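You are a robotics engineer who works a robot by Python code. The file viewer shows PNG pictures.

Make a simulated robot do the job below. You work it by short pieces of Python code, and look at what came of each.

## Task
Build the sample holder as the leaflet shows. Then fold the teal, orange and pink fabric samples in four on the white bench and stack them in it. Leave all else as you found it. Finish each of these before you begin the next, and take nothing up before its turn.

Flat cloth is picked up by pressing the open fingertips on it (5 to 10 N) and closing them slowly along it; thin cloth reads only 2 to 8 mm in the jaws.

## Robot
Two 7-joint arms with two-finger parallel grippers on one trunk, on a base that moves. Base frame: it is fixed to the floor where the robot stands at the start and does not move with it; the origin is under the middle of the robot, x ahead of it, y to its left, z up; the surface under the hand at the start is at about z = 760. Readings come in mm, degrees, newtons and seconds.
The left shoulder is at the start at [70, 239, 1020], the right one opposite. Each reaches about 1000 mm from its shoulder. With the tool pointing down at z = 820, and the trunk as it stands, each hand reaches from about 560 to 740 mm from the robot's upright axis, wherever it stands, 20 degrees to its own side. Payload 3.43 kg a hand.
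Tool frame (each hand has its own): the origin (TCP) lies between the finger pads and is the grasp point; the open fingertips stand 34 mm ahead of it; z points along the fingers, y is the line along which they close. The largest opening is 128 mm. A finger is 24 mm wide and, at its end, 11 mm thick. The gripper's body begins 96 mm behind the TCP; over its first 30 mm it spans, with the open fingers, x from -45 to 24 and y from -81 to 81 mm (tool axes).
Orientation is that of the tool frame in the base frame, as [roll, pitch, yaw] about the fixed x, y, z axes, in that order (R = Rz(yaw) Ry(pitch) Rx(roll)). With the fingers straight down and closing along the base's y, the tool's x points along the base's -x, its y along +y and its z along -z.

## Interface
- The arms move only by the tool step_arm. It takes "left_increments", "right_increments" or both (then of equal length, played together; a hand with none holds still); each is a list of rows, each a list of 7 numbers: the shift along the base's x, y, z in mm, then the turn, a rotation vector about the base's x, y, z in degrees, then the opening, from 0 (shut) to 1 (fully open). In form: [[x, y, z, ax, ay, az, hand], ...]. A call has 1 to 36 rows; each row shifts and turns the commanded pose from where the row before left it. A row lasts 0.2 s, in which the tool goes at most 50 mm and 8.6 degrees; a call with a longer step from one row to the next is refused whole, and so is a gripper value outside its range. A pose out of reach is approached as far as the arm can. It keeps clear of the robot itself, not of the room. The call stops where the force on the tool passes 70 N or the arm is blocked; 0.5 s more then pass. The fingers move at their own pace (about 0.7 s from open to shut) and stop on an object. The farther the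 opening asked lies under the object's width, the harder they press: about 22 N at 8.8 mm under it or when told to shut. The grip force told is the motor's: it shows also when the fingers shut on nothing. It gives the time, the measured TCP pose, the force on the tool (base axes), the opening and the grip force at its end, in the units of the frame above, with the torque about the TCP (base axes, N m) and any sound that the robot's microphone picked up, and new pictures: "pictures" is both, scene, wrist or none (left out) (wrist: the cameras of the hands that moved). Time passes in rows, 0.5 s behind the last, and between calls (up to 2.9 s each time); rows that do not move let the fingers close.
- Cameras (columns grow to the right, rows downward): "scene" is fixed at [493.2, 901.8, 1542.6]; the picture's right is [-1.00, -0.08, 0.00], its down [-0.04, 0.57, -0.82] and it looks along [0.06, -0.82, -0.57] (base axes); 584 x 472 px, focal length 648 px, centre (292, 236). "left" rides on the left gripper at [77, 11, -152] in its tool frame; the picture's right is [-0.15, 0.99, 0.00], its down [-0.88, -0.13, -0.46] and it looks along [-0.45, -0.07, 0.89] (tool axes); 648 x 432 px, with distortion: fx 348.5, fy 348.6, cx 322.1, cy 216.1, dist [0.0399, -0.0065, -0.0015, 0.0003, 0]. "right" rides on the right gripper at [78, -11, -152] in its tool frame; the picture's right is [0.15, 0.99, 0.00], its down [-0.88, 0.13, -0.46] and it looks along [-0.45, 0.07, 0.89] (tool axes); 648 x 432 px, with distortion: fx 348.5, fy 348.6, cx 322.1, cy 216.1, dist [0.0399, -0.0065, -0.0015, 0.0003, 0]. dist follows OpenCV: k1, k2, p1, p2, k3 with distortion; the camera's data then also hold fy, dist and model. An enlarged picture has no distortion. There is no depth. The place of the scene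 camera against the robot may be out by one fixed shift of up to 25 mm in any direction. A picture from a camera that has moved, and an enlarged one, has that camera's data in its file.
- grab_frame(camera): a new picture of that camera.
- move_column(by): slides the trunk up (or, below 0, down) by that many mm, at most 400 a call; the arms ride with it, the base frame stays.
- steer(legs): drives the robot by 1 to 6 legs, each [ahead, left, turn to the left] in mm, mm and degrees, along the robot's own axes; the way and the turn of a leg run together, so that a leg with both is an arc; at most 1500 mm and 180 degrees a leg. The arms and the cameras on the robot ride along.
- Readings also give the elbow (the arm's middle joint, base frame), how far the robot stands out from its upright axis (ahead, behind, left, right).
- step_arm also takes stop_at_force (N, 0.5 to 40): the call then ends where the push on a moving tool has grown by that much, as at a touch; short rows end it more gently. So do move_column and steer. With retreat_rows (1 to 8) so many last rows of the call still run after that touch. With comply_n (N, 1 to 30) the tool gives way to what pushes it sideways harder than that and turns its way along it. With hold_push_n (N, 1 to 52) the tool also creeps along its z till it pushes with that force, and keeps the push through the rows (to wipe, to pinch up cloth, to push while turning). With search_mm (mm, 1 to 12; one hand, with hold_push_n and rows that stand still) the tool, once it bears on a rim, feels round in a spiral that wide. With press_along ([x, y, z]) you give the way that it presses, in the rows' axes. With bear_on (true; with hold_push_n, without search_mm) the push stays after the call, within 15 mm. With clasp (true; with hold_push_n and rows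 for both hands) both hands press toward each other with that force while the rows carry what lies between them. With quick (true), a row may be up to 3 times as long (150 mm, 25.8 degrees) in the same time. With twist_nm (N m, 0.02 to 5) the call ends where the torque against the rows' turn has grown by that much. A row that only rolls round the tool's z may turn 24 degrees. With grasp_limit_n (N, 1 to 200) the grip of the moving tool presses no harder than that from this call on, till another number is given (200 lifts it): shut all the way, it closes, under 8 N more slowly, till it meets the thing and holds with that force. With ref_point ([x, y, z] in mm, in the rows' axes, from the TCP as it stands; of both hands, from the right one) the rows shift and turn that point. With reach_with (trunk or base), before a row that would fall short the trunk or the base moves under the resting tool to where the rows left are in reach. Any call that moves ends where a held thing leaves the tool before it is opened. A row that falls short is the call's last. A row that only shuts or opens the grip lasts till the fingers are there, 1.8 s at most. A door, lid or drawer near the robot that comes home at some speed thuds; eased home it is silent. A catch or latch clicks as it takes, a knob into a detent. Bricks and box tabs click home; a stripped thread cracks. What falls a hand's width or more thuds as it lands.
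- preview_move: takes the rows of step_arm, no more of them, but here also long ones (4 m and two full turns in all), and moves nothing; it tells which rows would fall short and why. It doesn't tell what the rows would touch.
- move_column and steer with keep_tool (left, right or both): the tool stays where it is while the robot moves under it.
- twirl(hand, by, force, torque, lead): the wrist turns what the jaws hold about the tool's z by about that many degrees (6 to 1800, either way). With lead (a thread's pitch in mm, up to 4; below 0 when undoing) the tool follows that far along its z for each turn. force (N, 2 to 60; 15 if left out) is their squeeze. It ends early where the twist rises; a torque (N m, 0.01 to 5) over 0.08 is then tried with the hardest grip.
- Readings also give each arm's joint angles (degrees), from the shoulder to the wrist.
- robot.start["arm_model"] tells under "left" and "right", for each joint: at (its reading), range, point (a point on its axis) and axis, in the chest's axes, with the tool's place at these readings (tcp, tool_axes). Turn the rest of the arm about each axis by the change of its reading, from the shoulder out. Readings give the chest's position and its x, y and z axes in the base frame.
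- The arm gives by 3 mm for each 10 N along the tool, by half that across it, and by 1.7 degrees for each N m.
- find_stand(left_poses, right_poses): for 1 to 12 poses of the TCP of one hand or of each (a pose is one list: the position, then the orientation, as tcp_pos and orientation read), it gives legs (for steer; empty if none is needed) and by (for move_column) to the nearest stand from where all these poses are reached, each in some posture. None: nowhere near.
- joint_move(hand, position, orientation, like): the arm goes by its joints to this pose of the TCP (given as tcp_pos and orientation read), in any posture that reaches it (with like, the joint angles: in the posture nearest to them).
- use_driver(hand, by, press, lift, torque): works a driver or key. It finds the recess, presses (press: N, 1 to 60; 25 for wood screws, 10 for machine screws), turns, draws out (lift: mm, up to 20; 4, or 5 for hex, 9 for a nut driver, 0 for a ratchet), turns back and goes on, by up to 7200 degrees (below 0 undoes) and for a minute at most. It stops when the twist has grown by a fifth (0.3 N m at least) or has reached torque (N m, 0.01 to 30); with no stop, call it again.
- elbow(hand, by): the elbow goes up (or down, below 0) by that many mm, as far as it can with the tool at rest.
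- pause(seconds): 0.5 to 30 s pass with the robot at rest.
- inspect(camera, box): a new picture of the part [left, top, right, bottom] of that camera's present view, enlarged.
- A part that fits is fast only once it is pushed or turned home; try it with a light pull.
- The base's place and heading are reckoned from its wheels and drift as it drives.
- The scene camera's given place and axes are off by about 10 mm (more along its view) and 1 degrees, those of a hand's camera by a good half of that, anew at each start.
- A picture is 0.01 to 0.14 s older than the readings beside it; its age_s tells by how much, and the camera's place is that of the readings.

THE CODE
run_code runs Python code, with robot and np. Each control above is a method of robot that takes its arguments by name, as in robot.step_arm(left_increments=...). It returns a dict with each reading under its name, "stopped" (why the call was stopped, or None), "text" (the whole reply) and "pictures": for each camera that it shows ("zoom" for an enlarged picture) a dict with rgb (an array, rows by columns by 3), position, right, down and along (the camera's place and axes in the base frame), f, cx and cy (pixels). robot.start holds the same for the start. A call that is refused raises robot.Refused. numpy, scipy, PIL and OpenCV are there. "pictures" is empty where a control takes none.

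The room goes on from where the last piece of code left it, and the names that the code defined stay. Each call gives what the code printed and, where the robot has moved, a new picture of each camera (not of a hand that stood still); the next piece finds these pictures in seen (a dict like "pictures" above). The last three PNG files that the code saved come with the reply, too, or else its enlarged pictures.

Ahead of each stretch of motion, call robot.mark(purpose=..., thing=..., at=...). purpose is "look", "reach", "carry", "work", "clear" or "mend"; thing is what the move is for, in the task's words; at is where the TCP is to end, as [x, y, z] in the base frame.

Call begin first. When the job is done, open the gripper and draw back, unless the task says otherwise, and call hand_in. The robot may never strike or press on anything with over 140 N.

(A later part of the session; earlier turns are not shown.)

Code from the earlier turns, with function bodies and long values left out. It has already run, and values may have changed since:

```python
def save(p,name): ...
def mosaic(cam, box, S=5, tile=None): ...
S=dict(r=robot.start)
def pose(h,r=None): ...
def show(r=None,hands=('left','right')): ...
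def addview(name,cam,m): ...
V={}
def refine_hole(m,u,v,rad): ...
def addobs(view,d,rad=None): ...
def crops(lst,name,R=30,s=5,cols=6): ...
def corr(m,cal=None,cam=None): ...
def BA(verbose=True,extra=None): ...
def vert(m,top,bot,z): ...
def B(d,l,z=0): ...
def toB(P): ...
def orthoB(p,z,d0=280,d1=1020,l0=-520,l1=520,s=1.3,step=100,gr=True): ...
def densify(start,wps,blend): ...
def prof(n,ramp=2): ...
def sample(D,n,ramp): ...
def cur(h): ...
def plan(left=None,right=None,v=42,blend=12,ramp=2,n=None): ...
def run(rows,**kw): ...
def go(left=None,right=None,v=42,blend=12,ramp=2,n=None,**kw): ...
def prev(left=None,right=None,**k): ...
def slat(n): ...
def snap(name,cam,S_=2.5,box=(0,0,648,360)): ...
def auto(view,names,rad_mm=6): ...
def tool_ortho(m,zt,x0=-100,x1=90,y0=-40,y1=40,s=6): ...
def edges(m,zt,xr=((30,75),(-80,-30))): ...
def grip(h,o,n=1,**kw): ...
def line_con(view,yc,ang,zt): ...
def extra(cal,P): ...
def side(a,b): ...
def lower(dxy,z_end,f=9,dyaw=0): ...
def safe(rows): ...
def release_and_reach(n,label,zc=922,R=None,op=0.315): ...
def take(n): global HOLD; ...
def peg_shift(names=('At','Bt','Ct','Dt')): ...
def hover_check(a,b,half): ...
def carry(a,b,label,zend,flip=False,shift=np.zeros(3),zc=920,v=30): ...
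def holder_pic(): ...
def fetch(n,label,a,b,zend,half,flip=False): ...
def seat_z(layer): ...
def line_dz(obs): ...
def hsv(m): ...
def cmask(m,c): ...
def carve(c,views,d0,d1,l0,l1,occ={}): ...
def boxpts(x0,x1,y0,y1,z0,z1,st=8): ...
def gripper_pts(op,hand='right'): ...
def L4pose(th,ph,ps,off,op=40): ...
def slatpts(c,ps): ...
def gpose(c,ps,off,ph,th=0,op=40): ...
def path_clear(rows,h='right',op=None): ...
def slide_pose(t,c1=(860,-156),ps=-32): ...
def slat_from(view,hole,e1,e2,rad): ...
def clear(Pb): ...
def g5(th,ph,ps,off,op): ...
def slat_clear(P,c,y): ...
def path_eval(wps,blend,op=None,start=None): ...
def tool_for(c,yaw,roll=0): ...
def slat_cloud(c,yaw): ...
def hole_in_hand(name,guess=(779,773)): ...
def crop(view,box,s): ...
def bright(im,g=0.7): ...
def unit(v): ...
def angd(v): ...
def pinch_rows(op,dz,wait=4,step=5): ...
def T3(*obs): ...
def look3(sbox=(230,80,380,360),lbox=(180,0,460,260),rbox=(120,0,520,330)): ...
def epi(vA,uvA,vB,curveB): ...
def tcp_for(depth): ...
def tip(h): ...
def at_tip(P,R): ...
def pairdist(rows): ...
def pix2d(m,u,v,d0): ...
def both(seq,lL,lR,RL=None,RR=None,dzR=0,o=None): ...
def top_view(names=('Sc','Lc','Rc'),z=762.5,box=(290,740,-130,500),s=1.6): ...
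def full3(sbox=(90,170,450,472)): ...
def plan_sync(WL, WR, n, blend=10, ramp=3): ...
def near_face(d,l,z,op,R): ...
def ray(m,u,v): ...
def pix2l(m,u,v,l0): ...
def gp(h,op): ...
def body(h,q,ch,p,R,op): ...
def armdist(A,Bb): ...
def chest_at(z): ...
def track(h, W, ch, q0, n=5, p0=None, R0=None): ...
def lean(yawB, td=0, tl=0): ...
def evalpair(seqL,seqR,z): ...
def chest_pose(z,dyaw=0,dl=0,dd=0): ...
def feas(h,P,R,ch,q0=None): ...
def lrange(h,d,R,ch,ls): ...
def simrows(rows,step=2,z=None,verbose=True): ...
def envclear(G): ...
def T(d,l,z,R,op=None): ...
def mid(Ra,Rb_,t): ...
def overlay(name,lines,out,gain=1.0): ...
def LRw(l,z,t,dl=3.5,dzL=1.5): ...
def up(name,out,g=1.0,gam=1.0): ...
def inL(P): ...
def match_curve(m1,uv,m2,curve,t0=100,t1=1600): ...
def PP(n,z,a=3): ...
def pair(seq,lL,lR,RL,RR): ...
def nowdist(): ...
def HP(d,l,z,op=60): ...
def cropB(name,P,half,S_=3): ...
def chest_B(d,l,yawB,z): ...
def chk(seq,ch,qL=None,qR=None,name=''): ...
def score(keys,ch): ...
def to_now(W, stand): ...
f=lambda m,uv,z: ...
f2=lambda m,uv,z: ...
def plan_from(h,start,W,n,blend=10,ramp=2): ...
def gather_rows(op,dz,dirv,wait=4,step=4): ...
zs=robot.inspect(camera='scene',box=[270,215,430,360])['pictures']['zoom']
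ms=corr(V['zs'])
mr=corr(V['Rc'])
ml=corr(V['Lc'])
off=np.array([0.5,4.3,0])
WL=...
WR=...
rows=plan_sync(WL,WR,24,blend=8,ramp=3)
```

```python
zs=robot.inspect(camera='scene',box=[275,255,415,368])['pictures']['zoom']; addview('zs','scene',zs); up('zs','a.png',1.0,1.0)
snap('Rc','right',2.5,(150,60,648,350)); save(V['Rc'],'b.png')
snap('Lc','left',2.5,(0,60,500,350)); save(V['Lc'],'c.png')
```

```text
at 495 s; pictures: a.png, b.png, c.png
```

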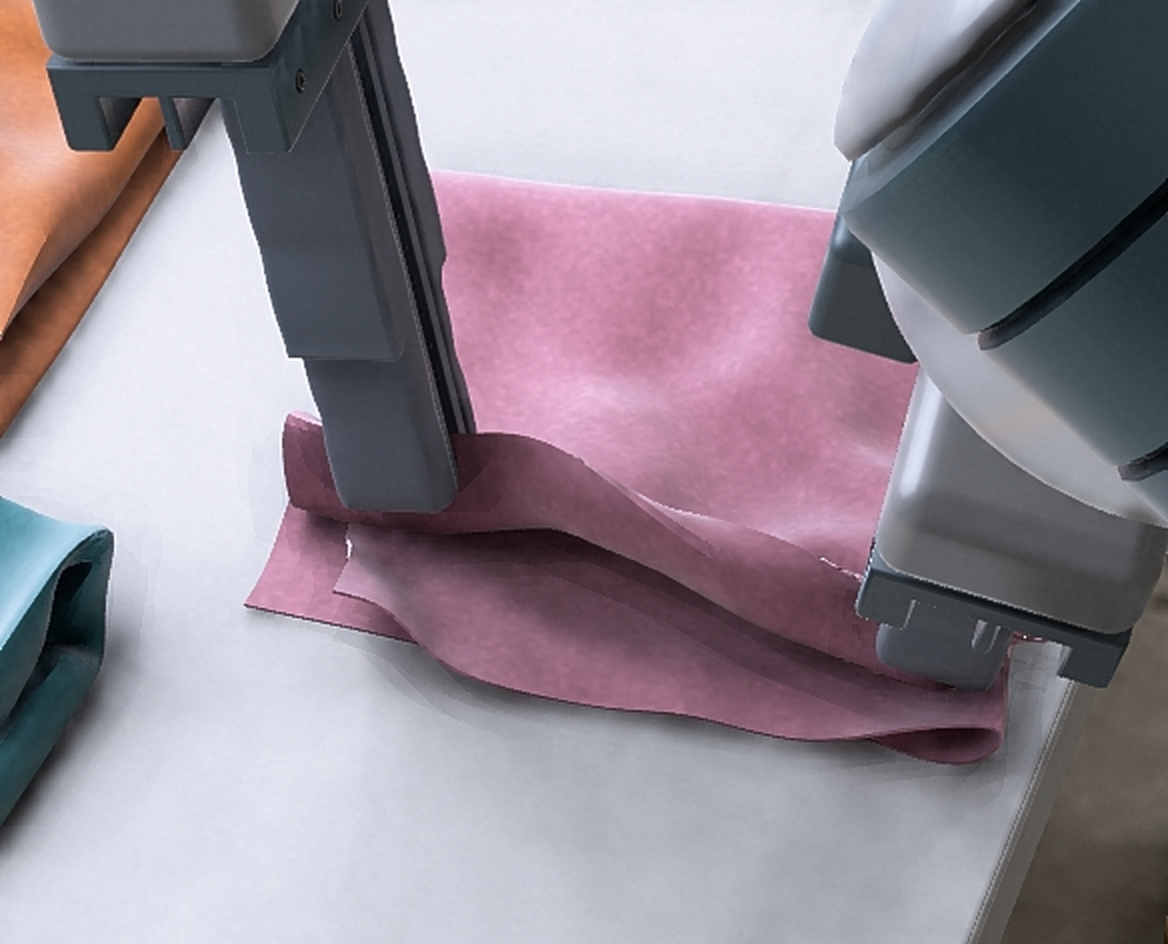

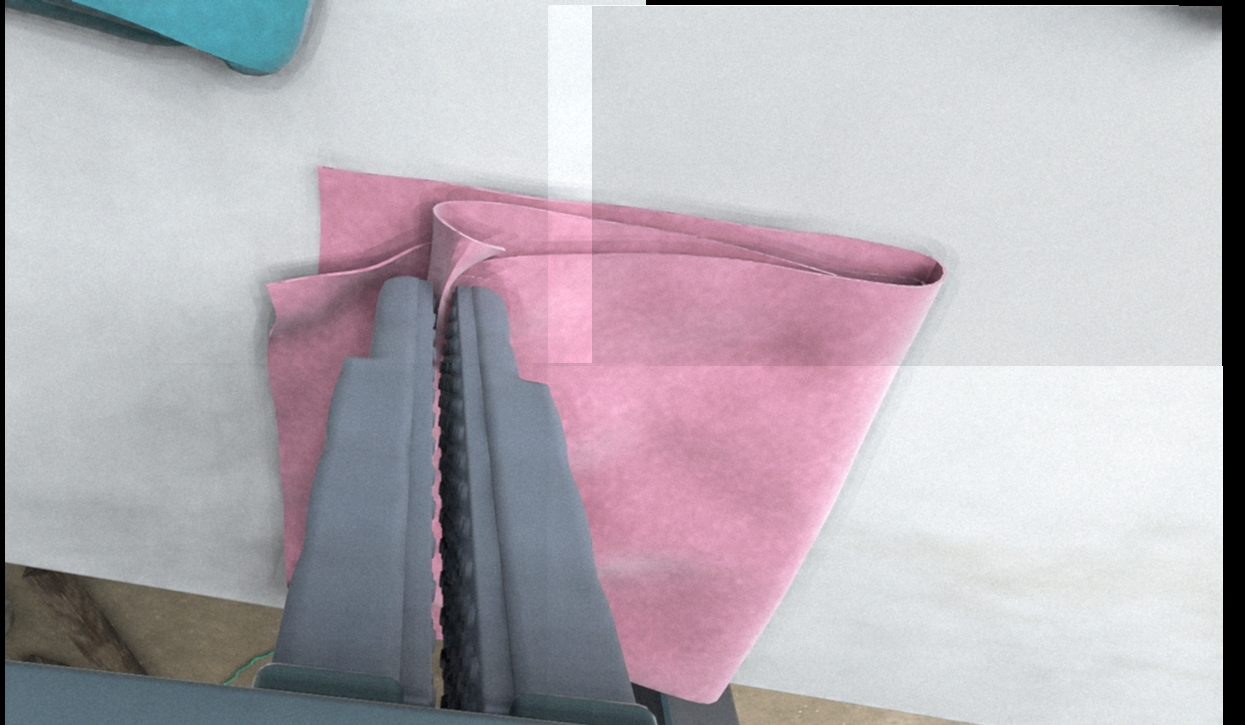

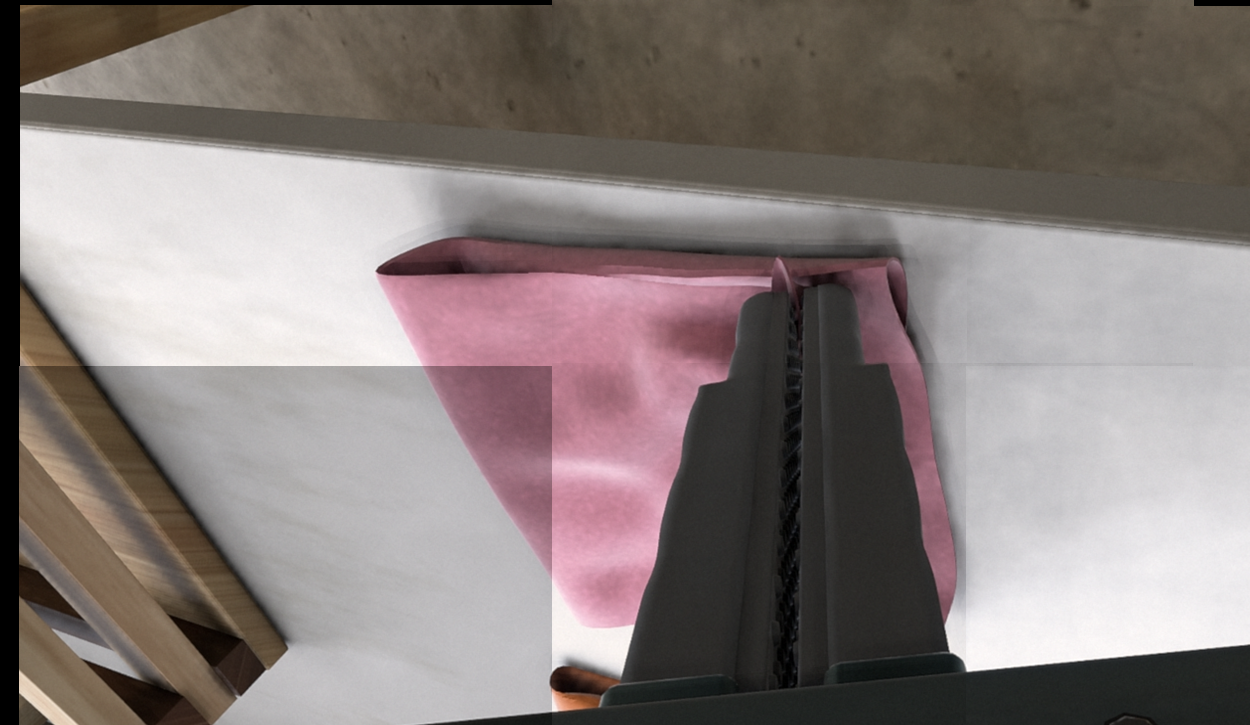

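```python
WL=[T(329,231,779,lean(184,-10,16),16),T(329,246,776,lean(184,-8,5),17),T(329,262,776,lean(184,-8,0),17),T(326,272,800,lean(184,-10,0),20),T(322,272,830,lean(184,-12,0),24)]
WR=[T(446,225,782,lean(4,10,-4),22),T(447,225,785,lean(4,6,-12),44),T(448,225,785,lean(4,3,-17),58)]
rl=plan(left=WL,n=11,blend=4,ramp=2)['left']; rr=plan(right=WR,n=6,blend=3,ramp=1)['right']
rl=np.vstack([[0,0,0,0,0,0,10/128],rl]); rl[1:4,6]=np.maximum(rl[1:4,6],[14/128,16/128,16/128])
rr=np.vstack([[0,0,0,0,0,0,11/128],rr]); rr[1,6]=max(rr[1,6],16/128); rr=np.vstack([rr,[[0,0,0,0,0,0,58/128]]*(len(rl)-len(rr))])
rows={'left':rl,'right':rr}; print(np.round(rr[:,6]*128),np.round(rl[:,6]*128))
simrows(rows,1)
if safe(rows):
    robot.mark(purpose='work',thing='pink fabric sample',at=WL[-1][0].tolist())
    run(rows); show(); print(toB(tip('left')),toB(tip('right')),nowdist())
```

```text
[11. 16. 24. 34. 44. 53. 58. 58. 58. 58. 58. 58.] [10. 14. 16. 16. 17. 17. 17. 17. 19. 21. 23. 24.]
rows 12 armdist [np.float64(48.0), 6, array([113., 103., 104.,  48.])] ik err {'left': np.float64(0.0), 'right': np.float64(0.0)} env {'left': 310, 'right': 202} q end {'left': [61, 43, -120, 127, 26, -69, 97], 'right': [49, 9, -92, 82, -127, 60, 86]}
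t 499.4 stopped None chest z 1417.2
  left [386.3, 150.3, 862.7] [-179.1, 12.0, 164.7] F [1.2, 0.0, 0.1] T [-0.01, 0.21, -0.06] open 24.2 grip 0.1 q [60.5, 42.7, -120.4, 127.7, 25.4, -69.7, 97.9] el [415.0, 462.0, 1239.0]
  right [495.8, 51.0, 817.4] [-162.7, 1.1, -15.1] F [-5.6, 0.2, -3.0] T [0.03, -0.96, -0.37] open 57.5 grip 0.0 q [49.3, 9.0, -92.9, 83.4, -127.9, 60.3, 87.3] el [358.0, -321.0, 1137.0]
[321.1 270.6 829.4] [448.9 223.6 784.9] [142. 138. 112.  76.]
at 499 s; pictures: scene, right, left
```

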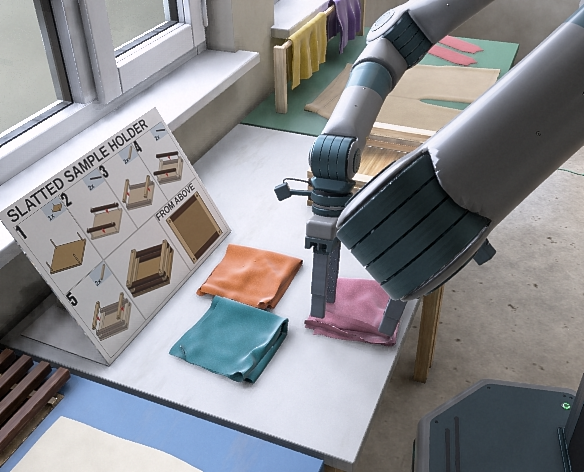

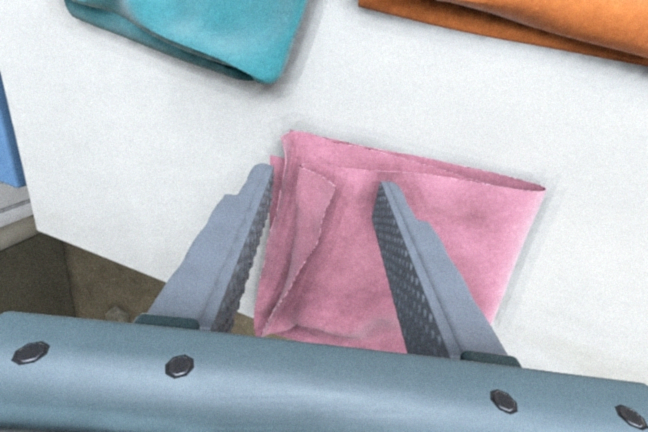

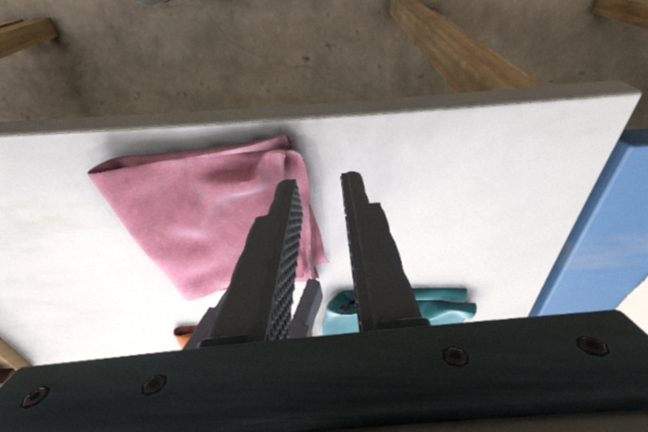

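```python
zs=robot.inspect(camera='scene',box=[290,270,410,368])['pictures']['zoom']; addview('zs','scene',zs); up('zs','a.png',1.1,0.9)
zr=robot.inspect(camera='right',box=[220,100,460,280])['pictures']['zoom']; addview('zr','right',zr); up('zr','b.png',1.0,1.0)
zl=robot.inspect(camera='left',box=[100,100,400,320])['pictures']['zoom']; addview('zl','left',zl); up('zl','c.png',1.1,0.9)
```

```text
at 499 s; pictures: a.png, b.png, c.png
```

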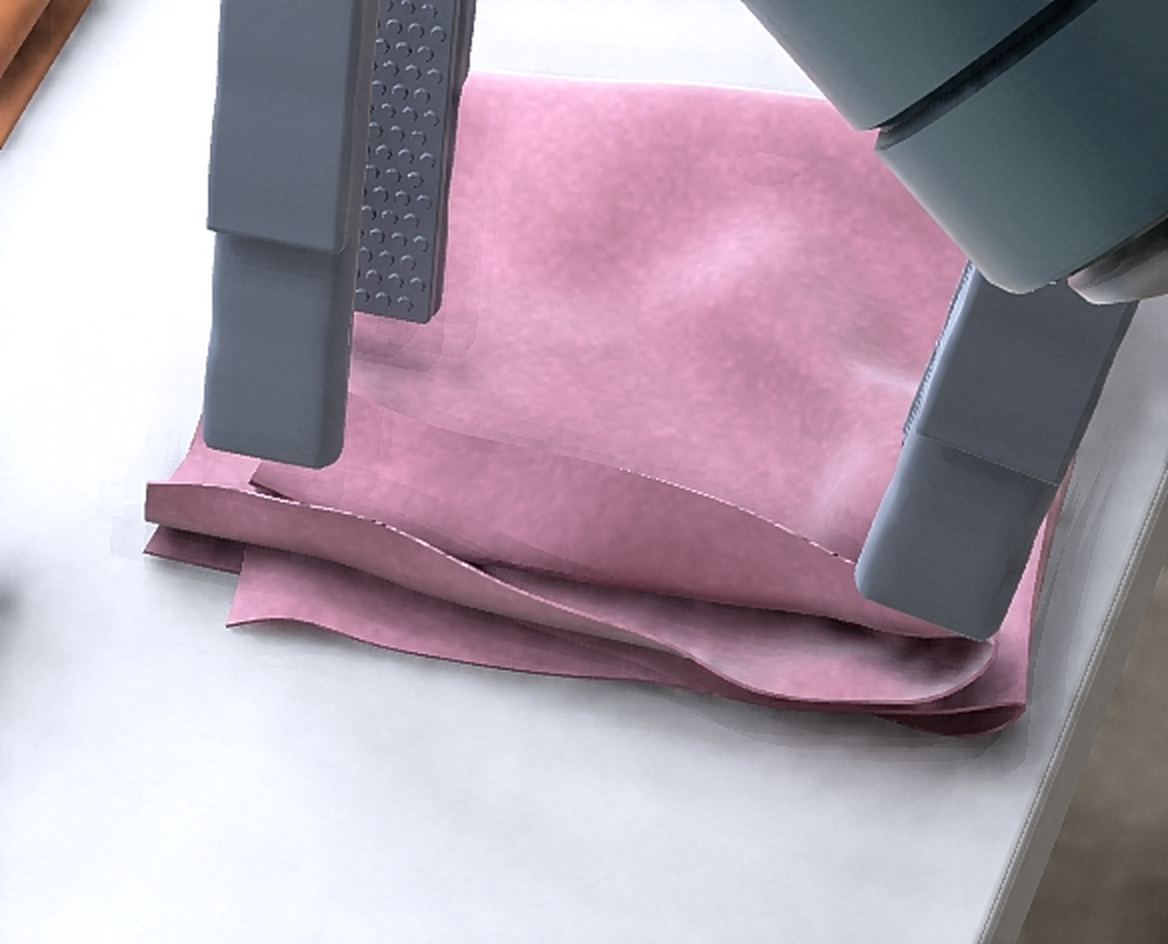

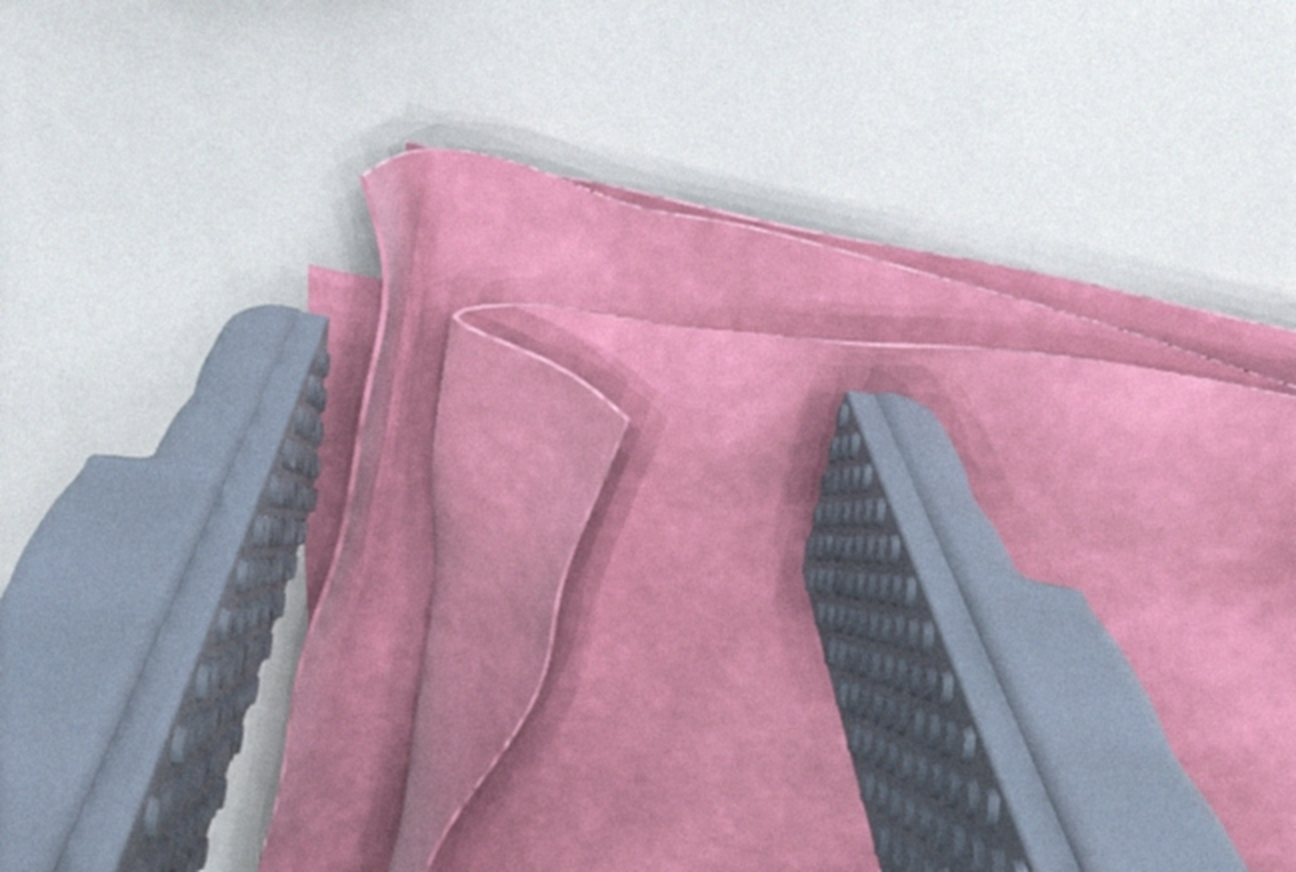

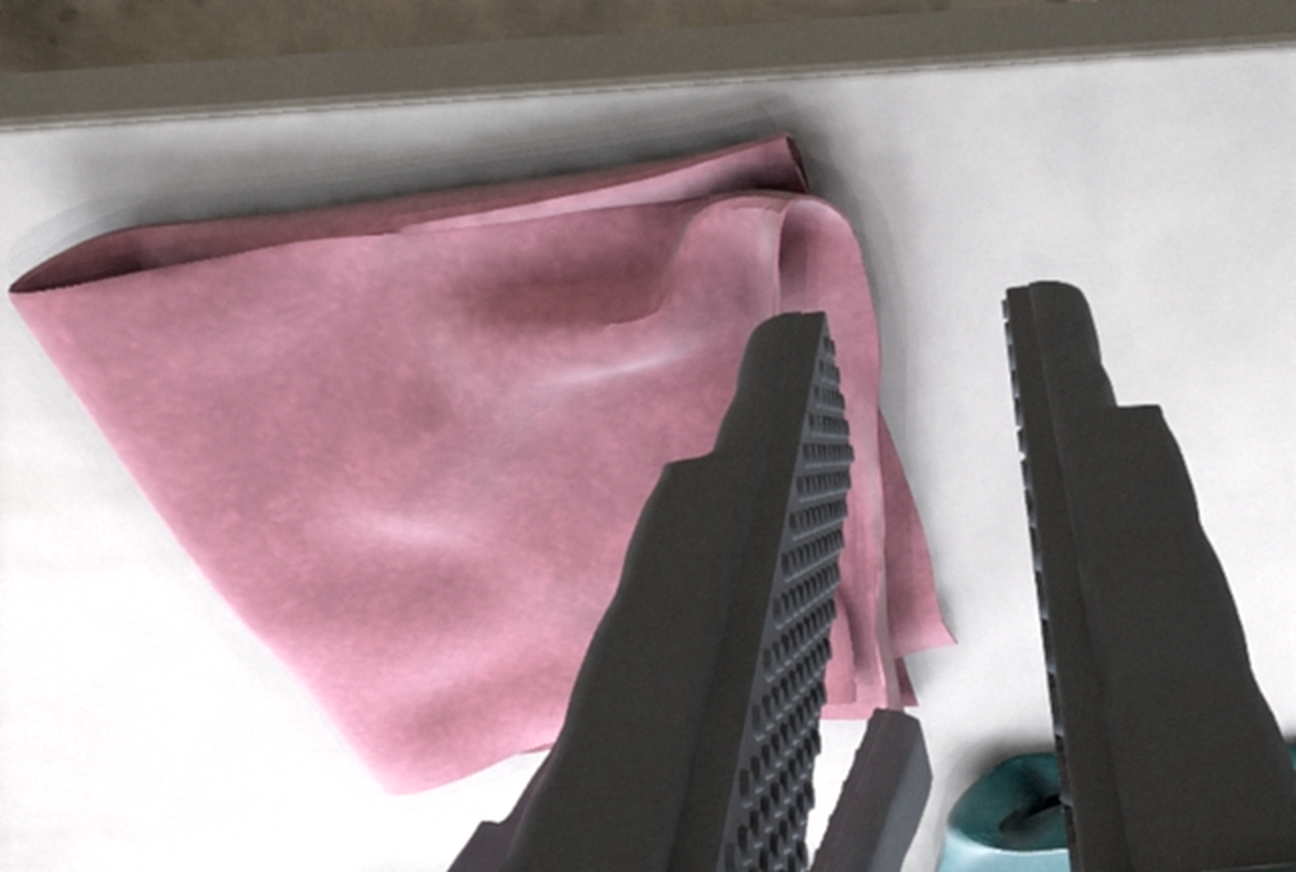

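```python
mr=corr(V['zr']); ms=corr(V['zs']); ml=corr(V['zl'])
cS=np.array([[330,380],[350,392],[420,422],[500,441],[630,470],[720,500],[800,538],[855,562]])/2
for uv in ((628,420),(590,510),(562,590),(545,680),(500,755),(445,830)): print('hem edge',match_curve(mr,np.array(uv)/2,ms,cS,150,380))
print('hem fold'); T3(('zr',453/2,317/2),('zs',250/2,484/2))
for uv in ((435,430),(432,600),(400,830)): print(f2(mr,uv,772))
print('inner corner'); T3(('zr',362/2,177/2),('zs',147/2,485/2))
print('2nd corner'); T3(('zr',309/2,266/2),('zs',226/2,627/2))
print('bottom corner'); T3(('zr',406/2,144/2),('zs',143/2,553/2))
print('top far edge',f2(mr,(860,343),768),f2(mr,(1290,393),772))
```

```text
hem edge (array([450.2, 219.8, 778.7]), np.float64(9.7))
hem edge (array([438.1, 221.2, 780.2]), np.float64(0.7))
hem edge (array([425.7, 222.3, 779.2]), np.float64(0.6))
hem edge (array([412.1, 221.6, 779.1]), np.float64(0.2))
hem edge (array([400.9, 224.3, 782.4]), np.float64(0.2))
hem edge (array([389.7, 228.1, 786.9]), np.float64(0.7))
hem fold
[453.2 244.5 774.1] err [0.6 0.6]
[437.4 244.8 772. ]
[413.2 240.5 772. ]
[374.5 238.1 772. ]
inner corner
[468.3 257.  779.4] err [0.6 0.6]
2nd corner
[448.4 268.9 762. ] err [0.7 0.7]
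bottom corner
[468.7 258.1 763.6] err [0.6 0.6]
top far edge [464.3 197.3 768. ] [475.1 151.8 772. ]
at 499 s; pictures: none, as the robot has not moved
```

```python
Rsc=lean(4,3,-17)
WR=[T(436,226,783.5,Rsc,58),T(431,246,782.5,Rsc,58),T(431,272,783,Rsc,58),T(432,293,784,Rsc,58),T(440,302,805,lean(3,3,-14),52),T(470,295,850,lean(2,3,-8),44)]
rows=plan(right=WR,n=16,blend=4,ramp=2); print(np.round(np.linalg.norm(rows['right'][:,:3],axis=1)))
simrows(rows,1)
if safe(rows):
    robot.mark(purpose='work',thing='pink fabric sample',at=WR[3][0].tolist())
    run(rows); show(); print(toB(tip('left')),toB(tip('right')),nowdist())
```

```text
[ 4.  7. 11. 11. 11. 11. 11. 11. 11. 11. 11. 11. 11. 11.  8.  4.]
rows 16 armdist [np.float64(50.0), 4, array([115., 107.,  82.,  50.])] ik err {'left': 0, 'right': np.float64(0.0)} env {'left': 334, 'right': 232} q end {'left': [60, 43, -120, 128, 25, -70, 98], 'right': [57, -5, -90, 70, -119, 73, 87]}
t 503.0 stopped None chest z 1417.6
  left [386.4, 149.9, 862.8] [-179.1, 12.0, 164.7] F [0.8, 0.7, -0.7] T [-0.14, 0.12, -0.07] open 24.2 grip 0.0 q [60.4, 42.6, -120.4, 127.7, 25.4, -69.7, 98.0] el [415.0, 461.0, 1238.0]
  right [541.4, 116.2, 883.6] [-171.8, 2.7, -17.0] F [-6.3, -0.2, -3.2] T [0.02, -1.07, -0.27] open 44.3 grip 0.2 q [57.0, -4.7, -90.7, 70.5, -119.0, 73.3, 87.2] el [402.0, -223.0, 1186.0]
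[321.3 270.3 829.5] [469.8 295.  850. ] [125. 119. 114.  90.]
at 503 s; pictures: scene, right
```

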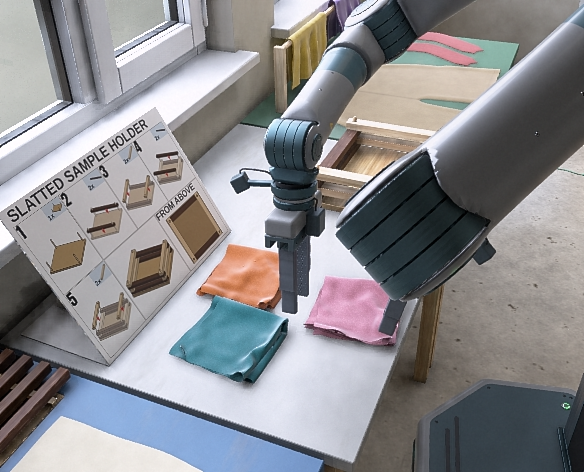

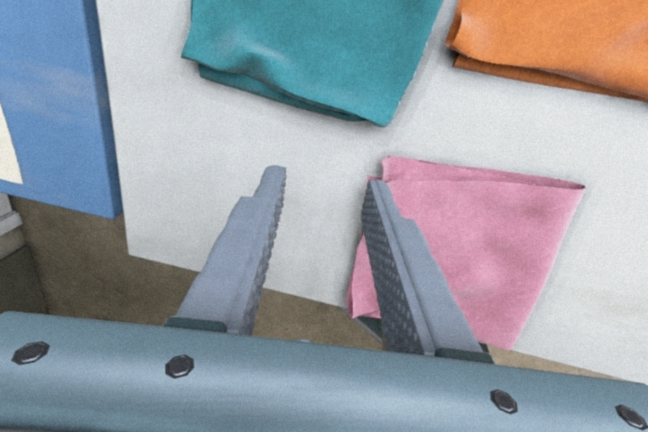

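```python
addview('Sc','scene',mosaic('scene',[160,230,420,400],5)); save(V['Sc'],'a.png')
snap('Rc','right',2.5,(100,0,648,350)); save(V['Rc'],'b.png')
zl=robot.inspect(camera='left',box=[70,100,500,340])['pictures']['zoom']; addview('zl','left',zl); up('zl','c.png',1.0,1.0)
```

```text
at 503 s; pictures: a.png, b.png, c.png
```

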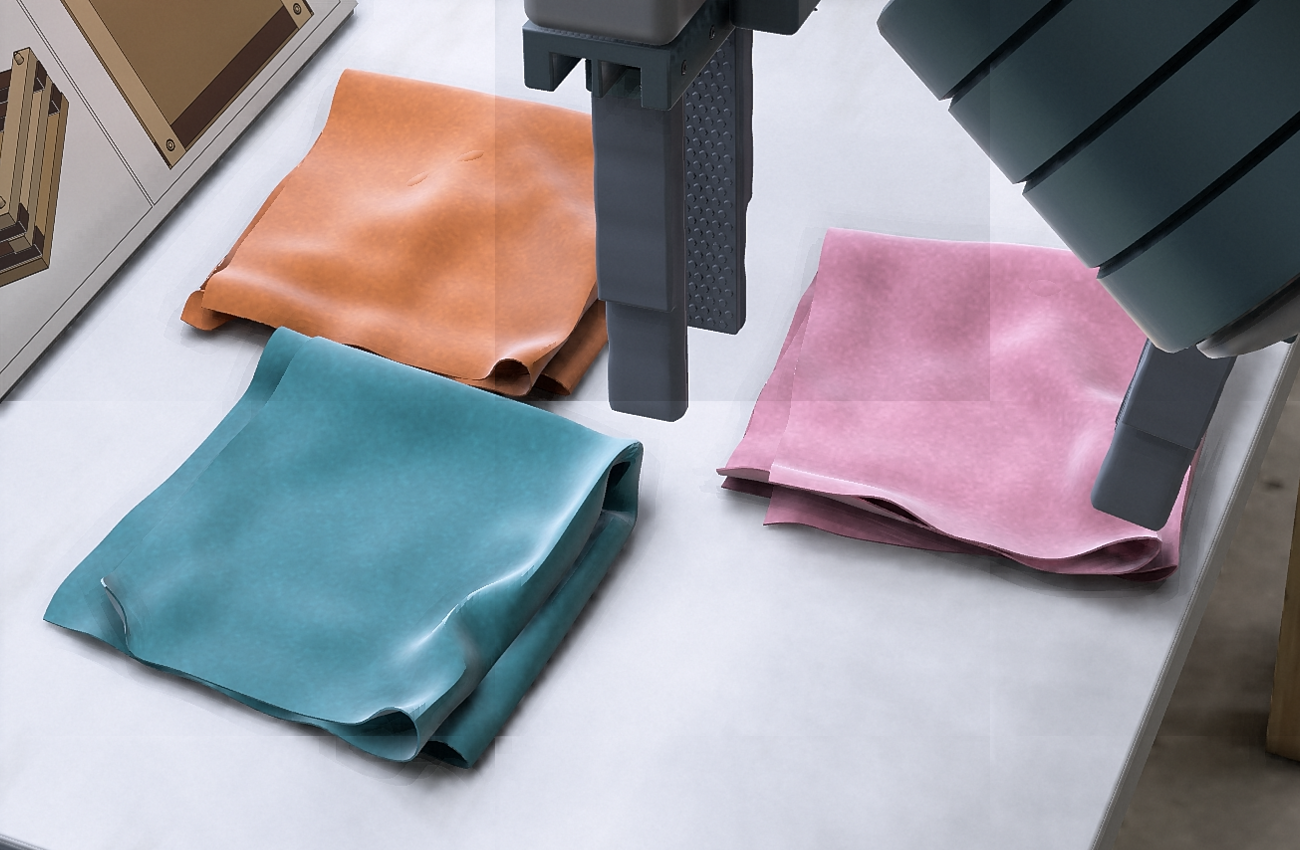

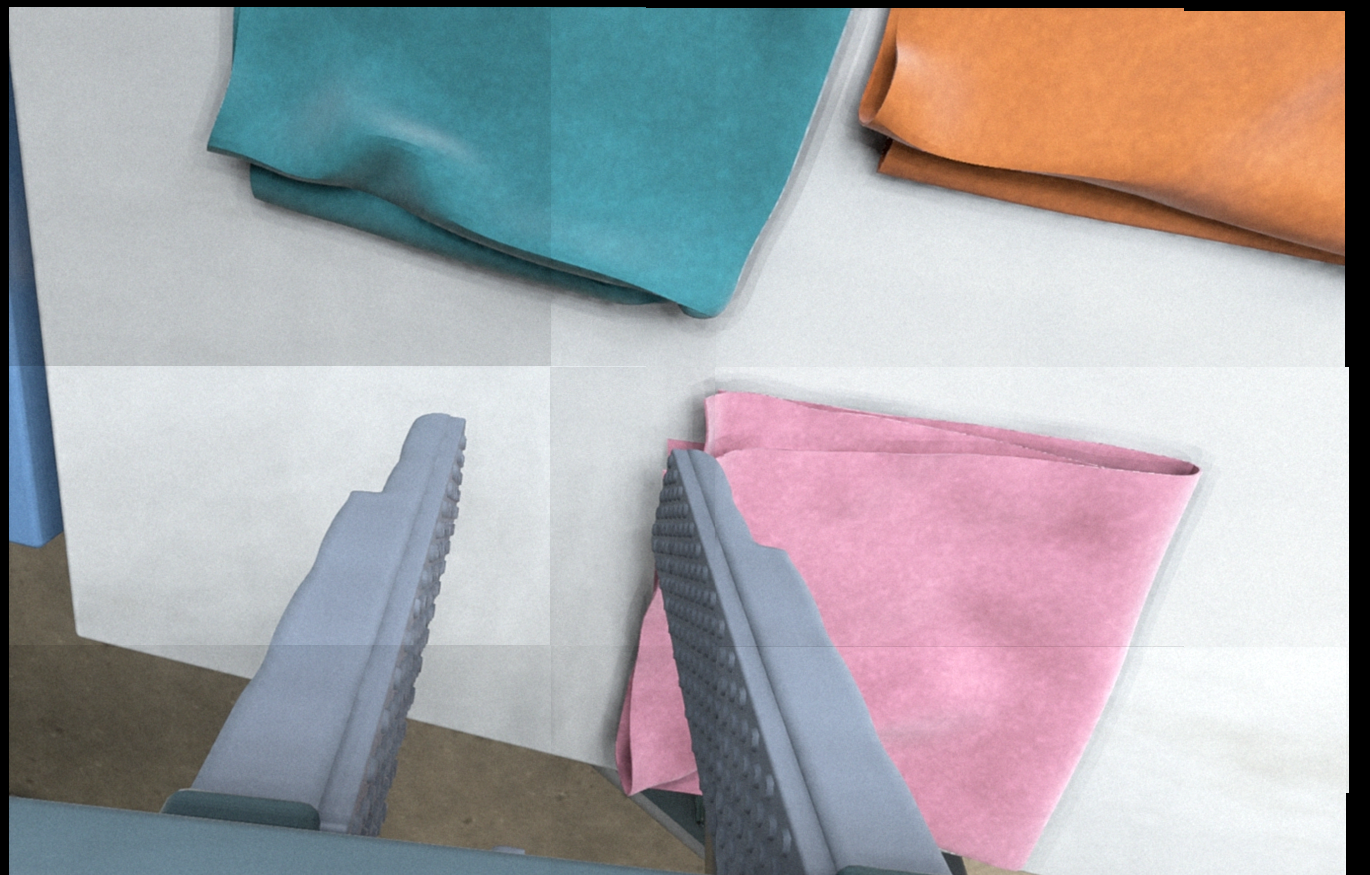

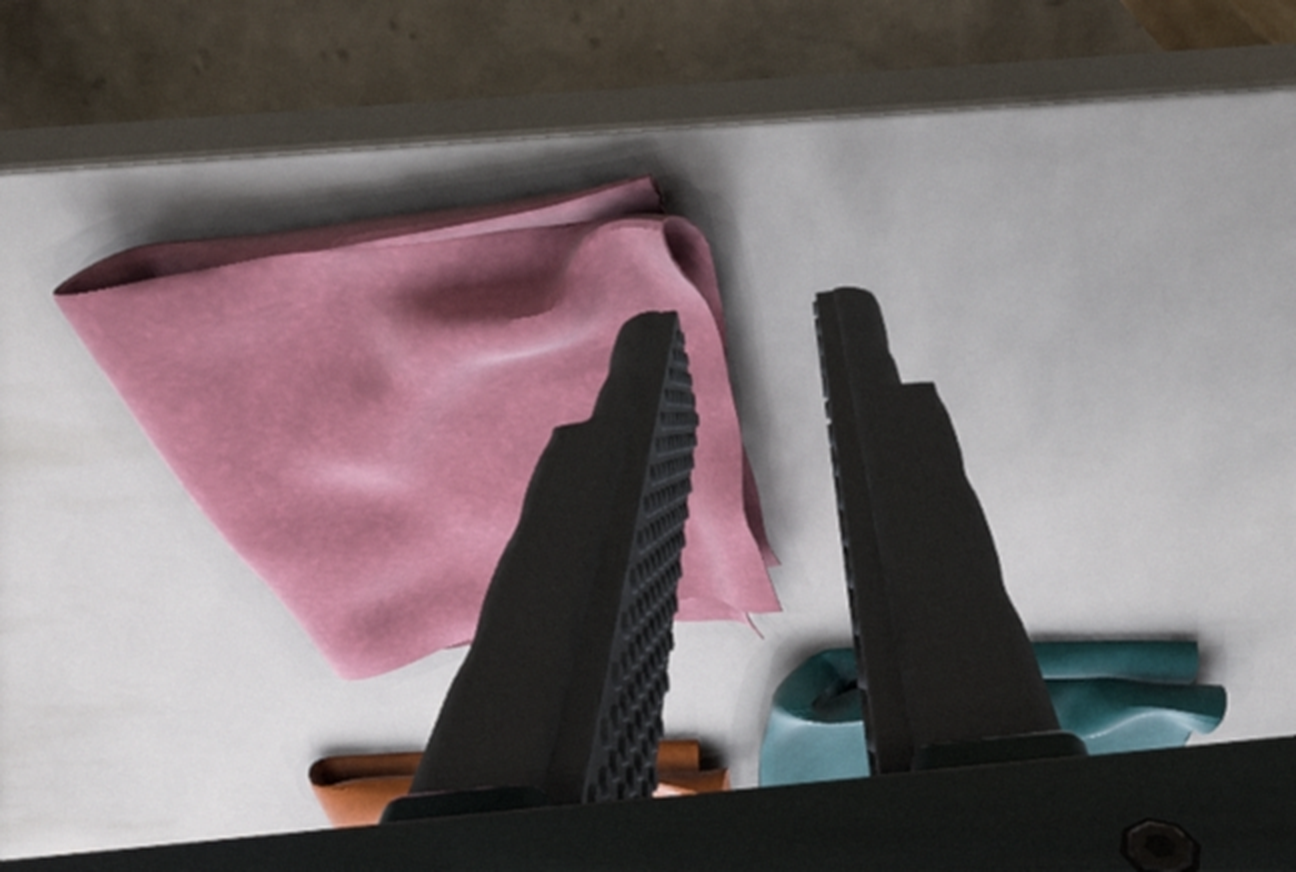

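```python
mr=corr(V['Rc']); ms=corr(V['Sc'])
for uv in ((718,312),(745,260),(785,180),(815,100),(850,12)): print('teal A silhouette',f(mr,uv,772))
for uv,z in (((880,172),764),((860,120),776),((885,40),766),((890,10),766)): print('orange left',f(mr,uv,z))
for uv,z in (((252,195),766),((430,250),766),((620,302),766),((208,150),778),((340,187),780),((550,265),778)): print('teal B',f(mr,uv,z))
print('corners'); T3(('Rc',880,172),('Sc',566,396)); T3(('Rc',252,195),('Sc',468,767)); T3(('Rc',208,150),('Sc',415,750))
print('pink A far'); T3(('Rc',1198,469),('Sc',828,230))
zs=robot.inspect(camera='scene',box=[190,275,300,335])['pictures']['zoom']; addview('zs','scene',zs); up('zs','a.png',1.1,0.9)
for k in ('zr0','zr2','zt'):
    print(k,V[k]['cam'],np.round(toB(np.array(V[k]['position']))))
```

```text
teal A silhouette [494.9 266.  772. ]
teal A silhouette [510.4 262.7 772. ]
teal A silhouette [532.4 258.5 772. ]
teal A silhouette [552. 257. 772.]
teal A silhouette [571.8 255.1 772. ]
orange left [538.7 233.9 764. ]
orange left [549.9 245.2 776. ]
orange left [568. 244. 766.]
orange left [574.4 245.1 766. ]
teal B [496.3 408.8 766. ]
teal B [492.3 353.1 766. ]
teal B [489.9 294.3 766. ]
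teal B [508.3 416.2 778. ]
teal B [506.9 376.8 780. ]
teal B [498.5 315.4 778. ]
corners
[538.7 233.7 762.7] err [0.1 0.1]
[494.8 408.6 765.1] err [1.4 1.4]
[507.6 416.9 776.3] err [0.5 0.5]
pink A far
[481.2 119.9 771.1] err [0.9 0.9]
zr0 right [ 735.  -35. 1002.]
zr2 right [547. -20. 986.]
zt scene [ 164. 1015. 1543.]
at 503 s; pictures: a.png
```

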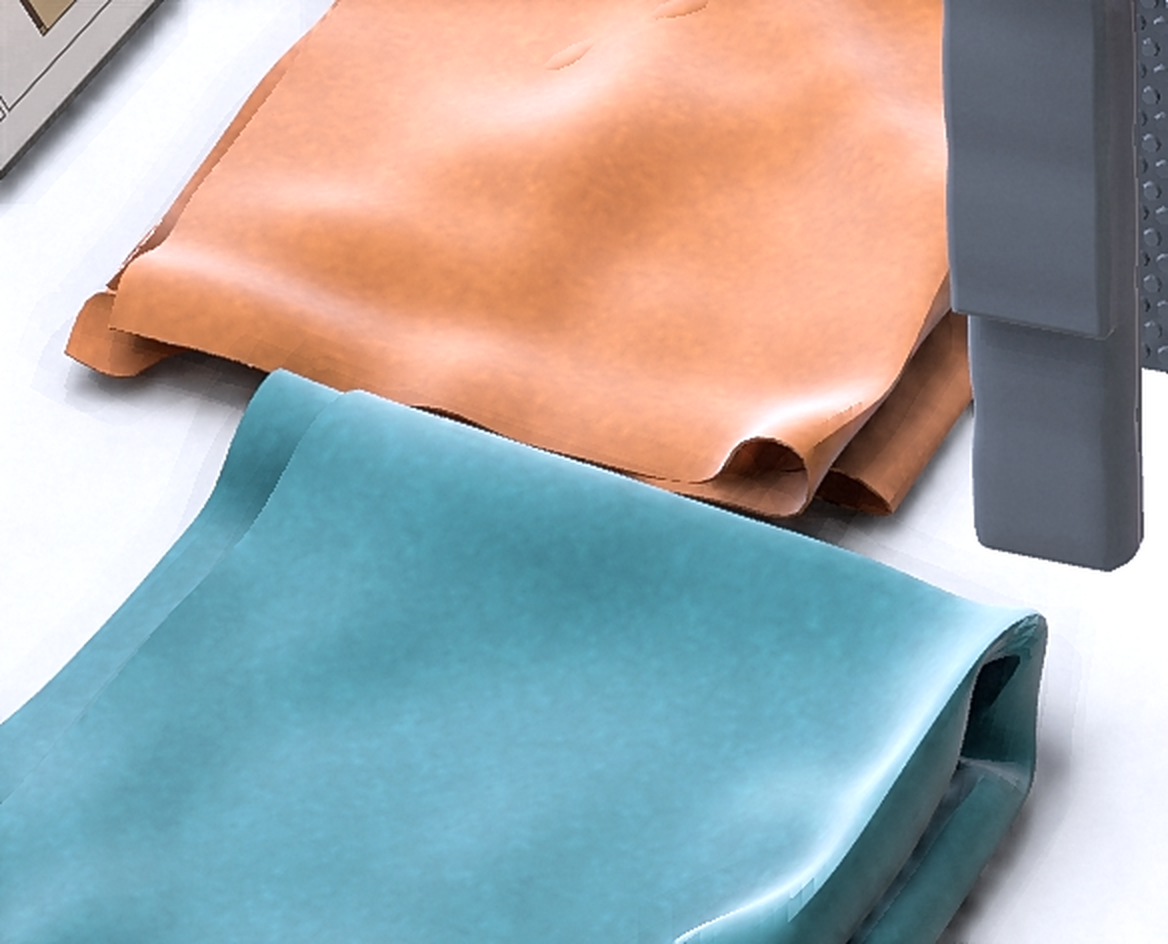

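```python
qR=np.array(S['r']['right_joint angles'],float)
for z in (1417,1370,1320):
    ch=chest_at(z); print(z)
    for P,R_ in (((578,272,764),lean(-3,0,-7)),((578,289,764),lean(-3,0,-7)),((578,330,880),lean(-3,0,-7)),((578,330,960),lean(-3,0,-7)),((618,110,764),lean(4,0,-7)),((405,120,764),lean(8,0,-7)),((480,-175,1060),lean(0)),((480,-175,950),lean(0)),((480,-315,790),lean(0,0,-18))):
        q,e=feas('right',P,R_,ch,qR.copy()); print('  ',P,round(e,1),np.round(q).astype(int))
```

```text
1417
   (578, 272, 764) 0.0 [  54  -12  -88   35 -116   61   66]
   (578, 289, 764) 0.0 [  54  -17  -87   26 -114   60   62]
   (578, 330, 880) 0.0 [  63  -14  -86   43 -114   71   74]
   (578, 330, 960) 0.0 [  68  -11  -84   54 -112   79   80]
   (618, 110, 764) 0.0 [  55   12  -90   61 -115   62   62]
   (405, 120, 764) 0.0 [  48   16  -99   96 -135   69   93]
   (480, -175, 1060) 0.0 [  71   59  -83  134 -104   89   86]
   (480, -175, 950) 0.0 [  62   57  -91  126 -117   80   84]
   (480, -315, 790) 0.0 [  43   70  -93  100 -101   34   39]
1370
   (578, 272, 764) 0.0 [  57   -8  -88   48 -116   66   73]
   (578, 289, 764) 0.0 [  57  -11  -88   42 -116   66   71]
   (578, 330, 880) 0.0 [  66  -12  -85   51 -113   76   78]
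   (578, 330, 960) 0.0 [  71  -10  -82   59 -110   83   82]
   (618, 110, 764) 0.0 [  58   15  -89   69 -115   66   66]
   (405, 120, 764) 0.0 [  51   17  -98  102 -133   74   96]
   (480, -175, 1060) 0.0 [ 75  60 -80 135 -97  93  87]
   (480, -175, 950) 0.0 [  65   58  -88  130 -112   84   85]
   (480, -315, 790) 0.0 [  46   74  -93  106 -101   38   42]
1320
   (578, 272, 764) 0.0 [  61   -5  -87   57 -116   72   78]
   (578, 289, 764) 0.0 [  61   -7  -87   52 -115   71   77]
   (578, 330, 880) 0.0 [  69  -10  -83   56 -111   80   81]
   (578, 330, 960) 0.0 [  75   -9  -80   62 -108   87   84]
   (618, 110, 764) 0.0 [  61   17  -88   76 -114   71   69]
   (405, 120, 764) 0.0 [  54   18  -96  109 -129   79   98]
   (480, -175, 1060) 0.0 [ 80  60 -76 135 -90  97  88]
   (480, -175, 950) 0.0 [  70   59  -84  133 -106   88   86]
   (480, -315, 790) 0.0 [  50   79  -92  112 -100   42   43]
at 503 s; pictures: none, as the robot has not moved
```

```python
RT=lean(-3,0,-7)
WR=[T(545,280,838,lean(-1,1,-7),38),T(578,269,812,RT,34),T(579,270,793,RT,34)]
rows=plan(right=WR,n=9,blend=10,ramp=2)
simrows(rows,1)
if safe(rows):
    robot.mark(purpose='reach',thing='teal fabric sample',at=WR[-1][0].tolist())
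    run(rows); show(hands=('right',)); print(toB(tip('right')))
    zr=robot.inspect(camera='right',box=[200,50,480,290])['pictures']['zoom']; addview('zr','right',zr); up('zr','a.png',1.0,1.0)
    zs=robot.inspect(camera='scene',box=[190,265,300,345])['pictures']['zoom']; addview('zs','scene',zs); up('zs','b.png',1.1,0.9)
```

```text
rows 9 armdist [np.float64(96.0), 0, array([133., 124., 122.,  96.])] ik err {'left': 0, 'right': np.float64(0.0)} env {'left': 334, 'right': 137} q end {'left': [60, 43, -120, 128, 25, -70, 98], 'right': [56, -9, -88, 43, -116, 64, 71]}
t 506.0 stopped None chest z 1417.6
  right [634.4, 56.7, 826.8] [-173.2, 0.6, -22.5] F [-5.6, -0.2, -2.3] T [-0.03, -1.0, -0.19] open 34.4 grip 0.1 q [56.3, -8.5, -88.6, 44.6, -116.2, 64.9, 71.8] el [399.0, -195.0, 1186.0]
[578.9 269.3 793. ]
at 506 s; pictures: scene, right, a.png, b.png
```

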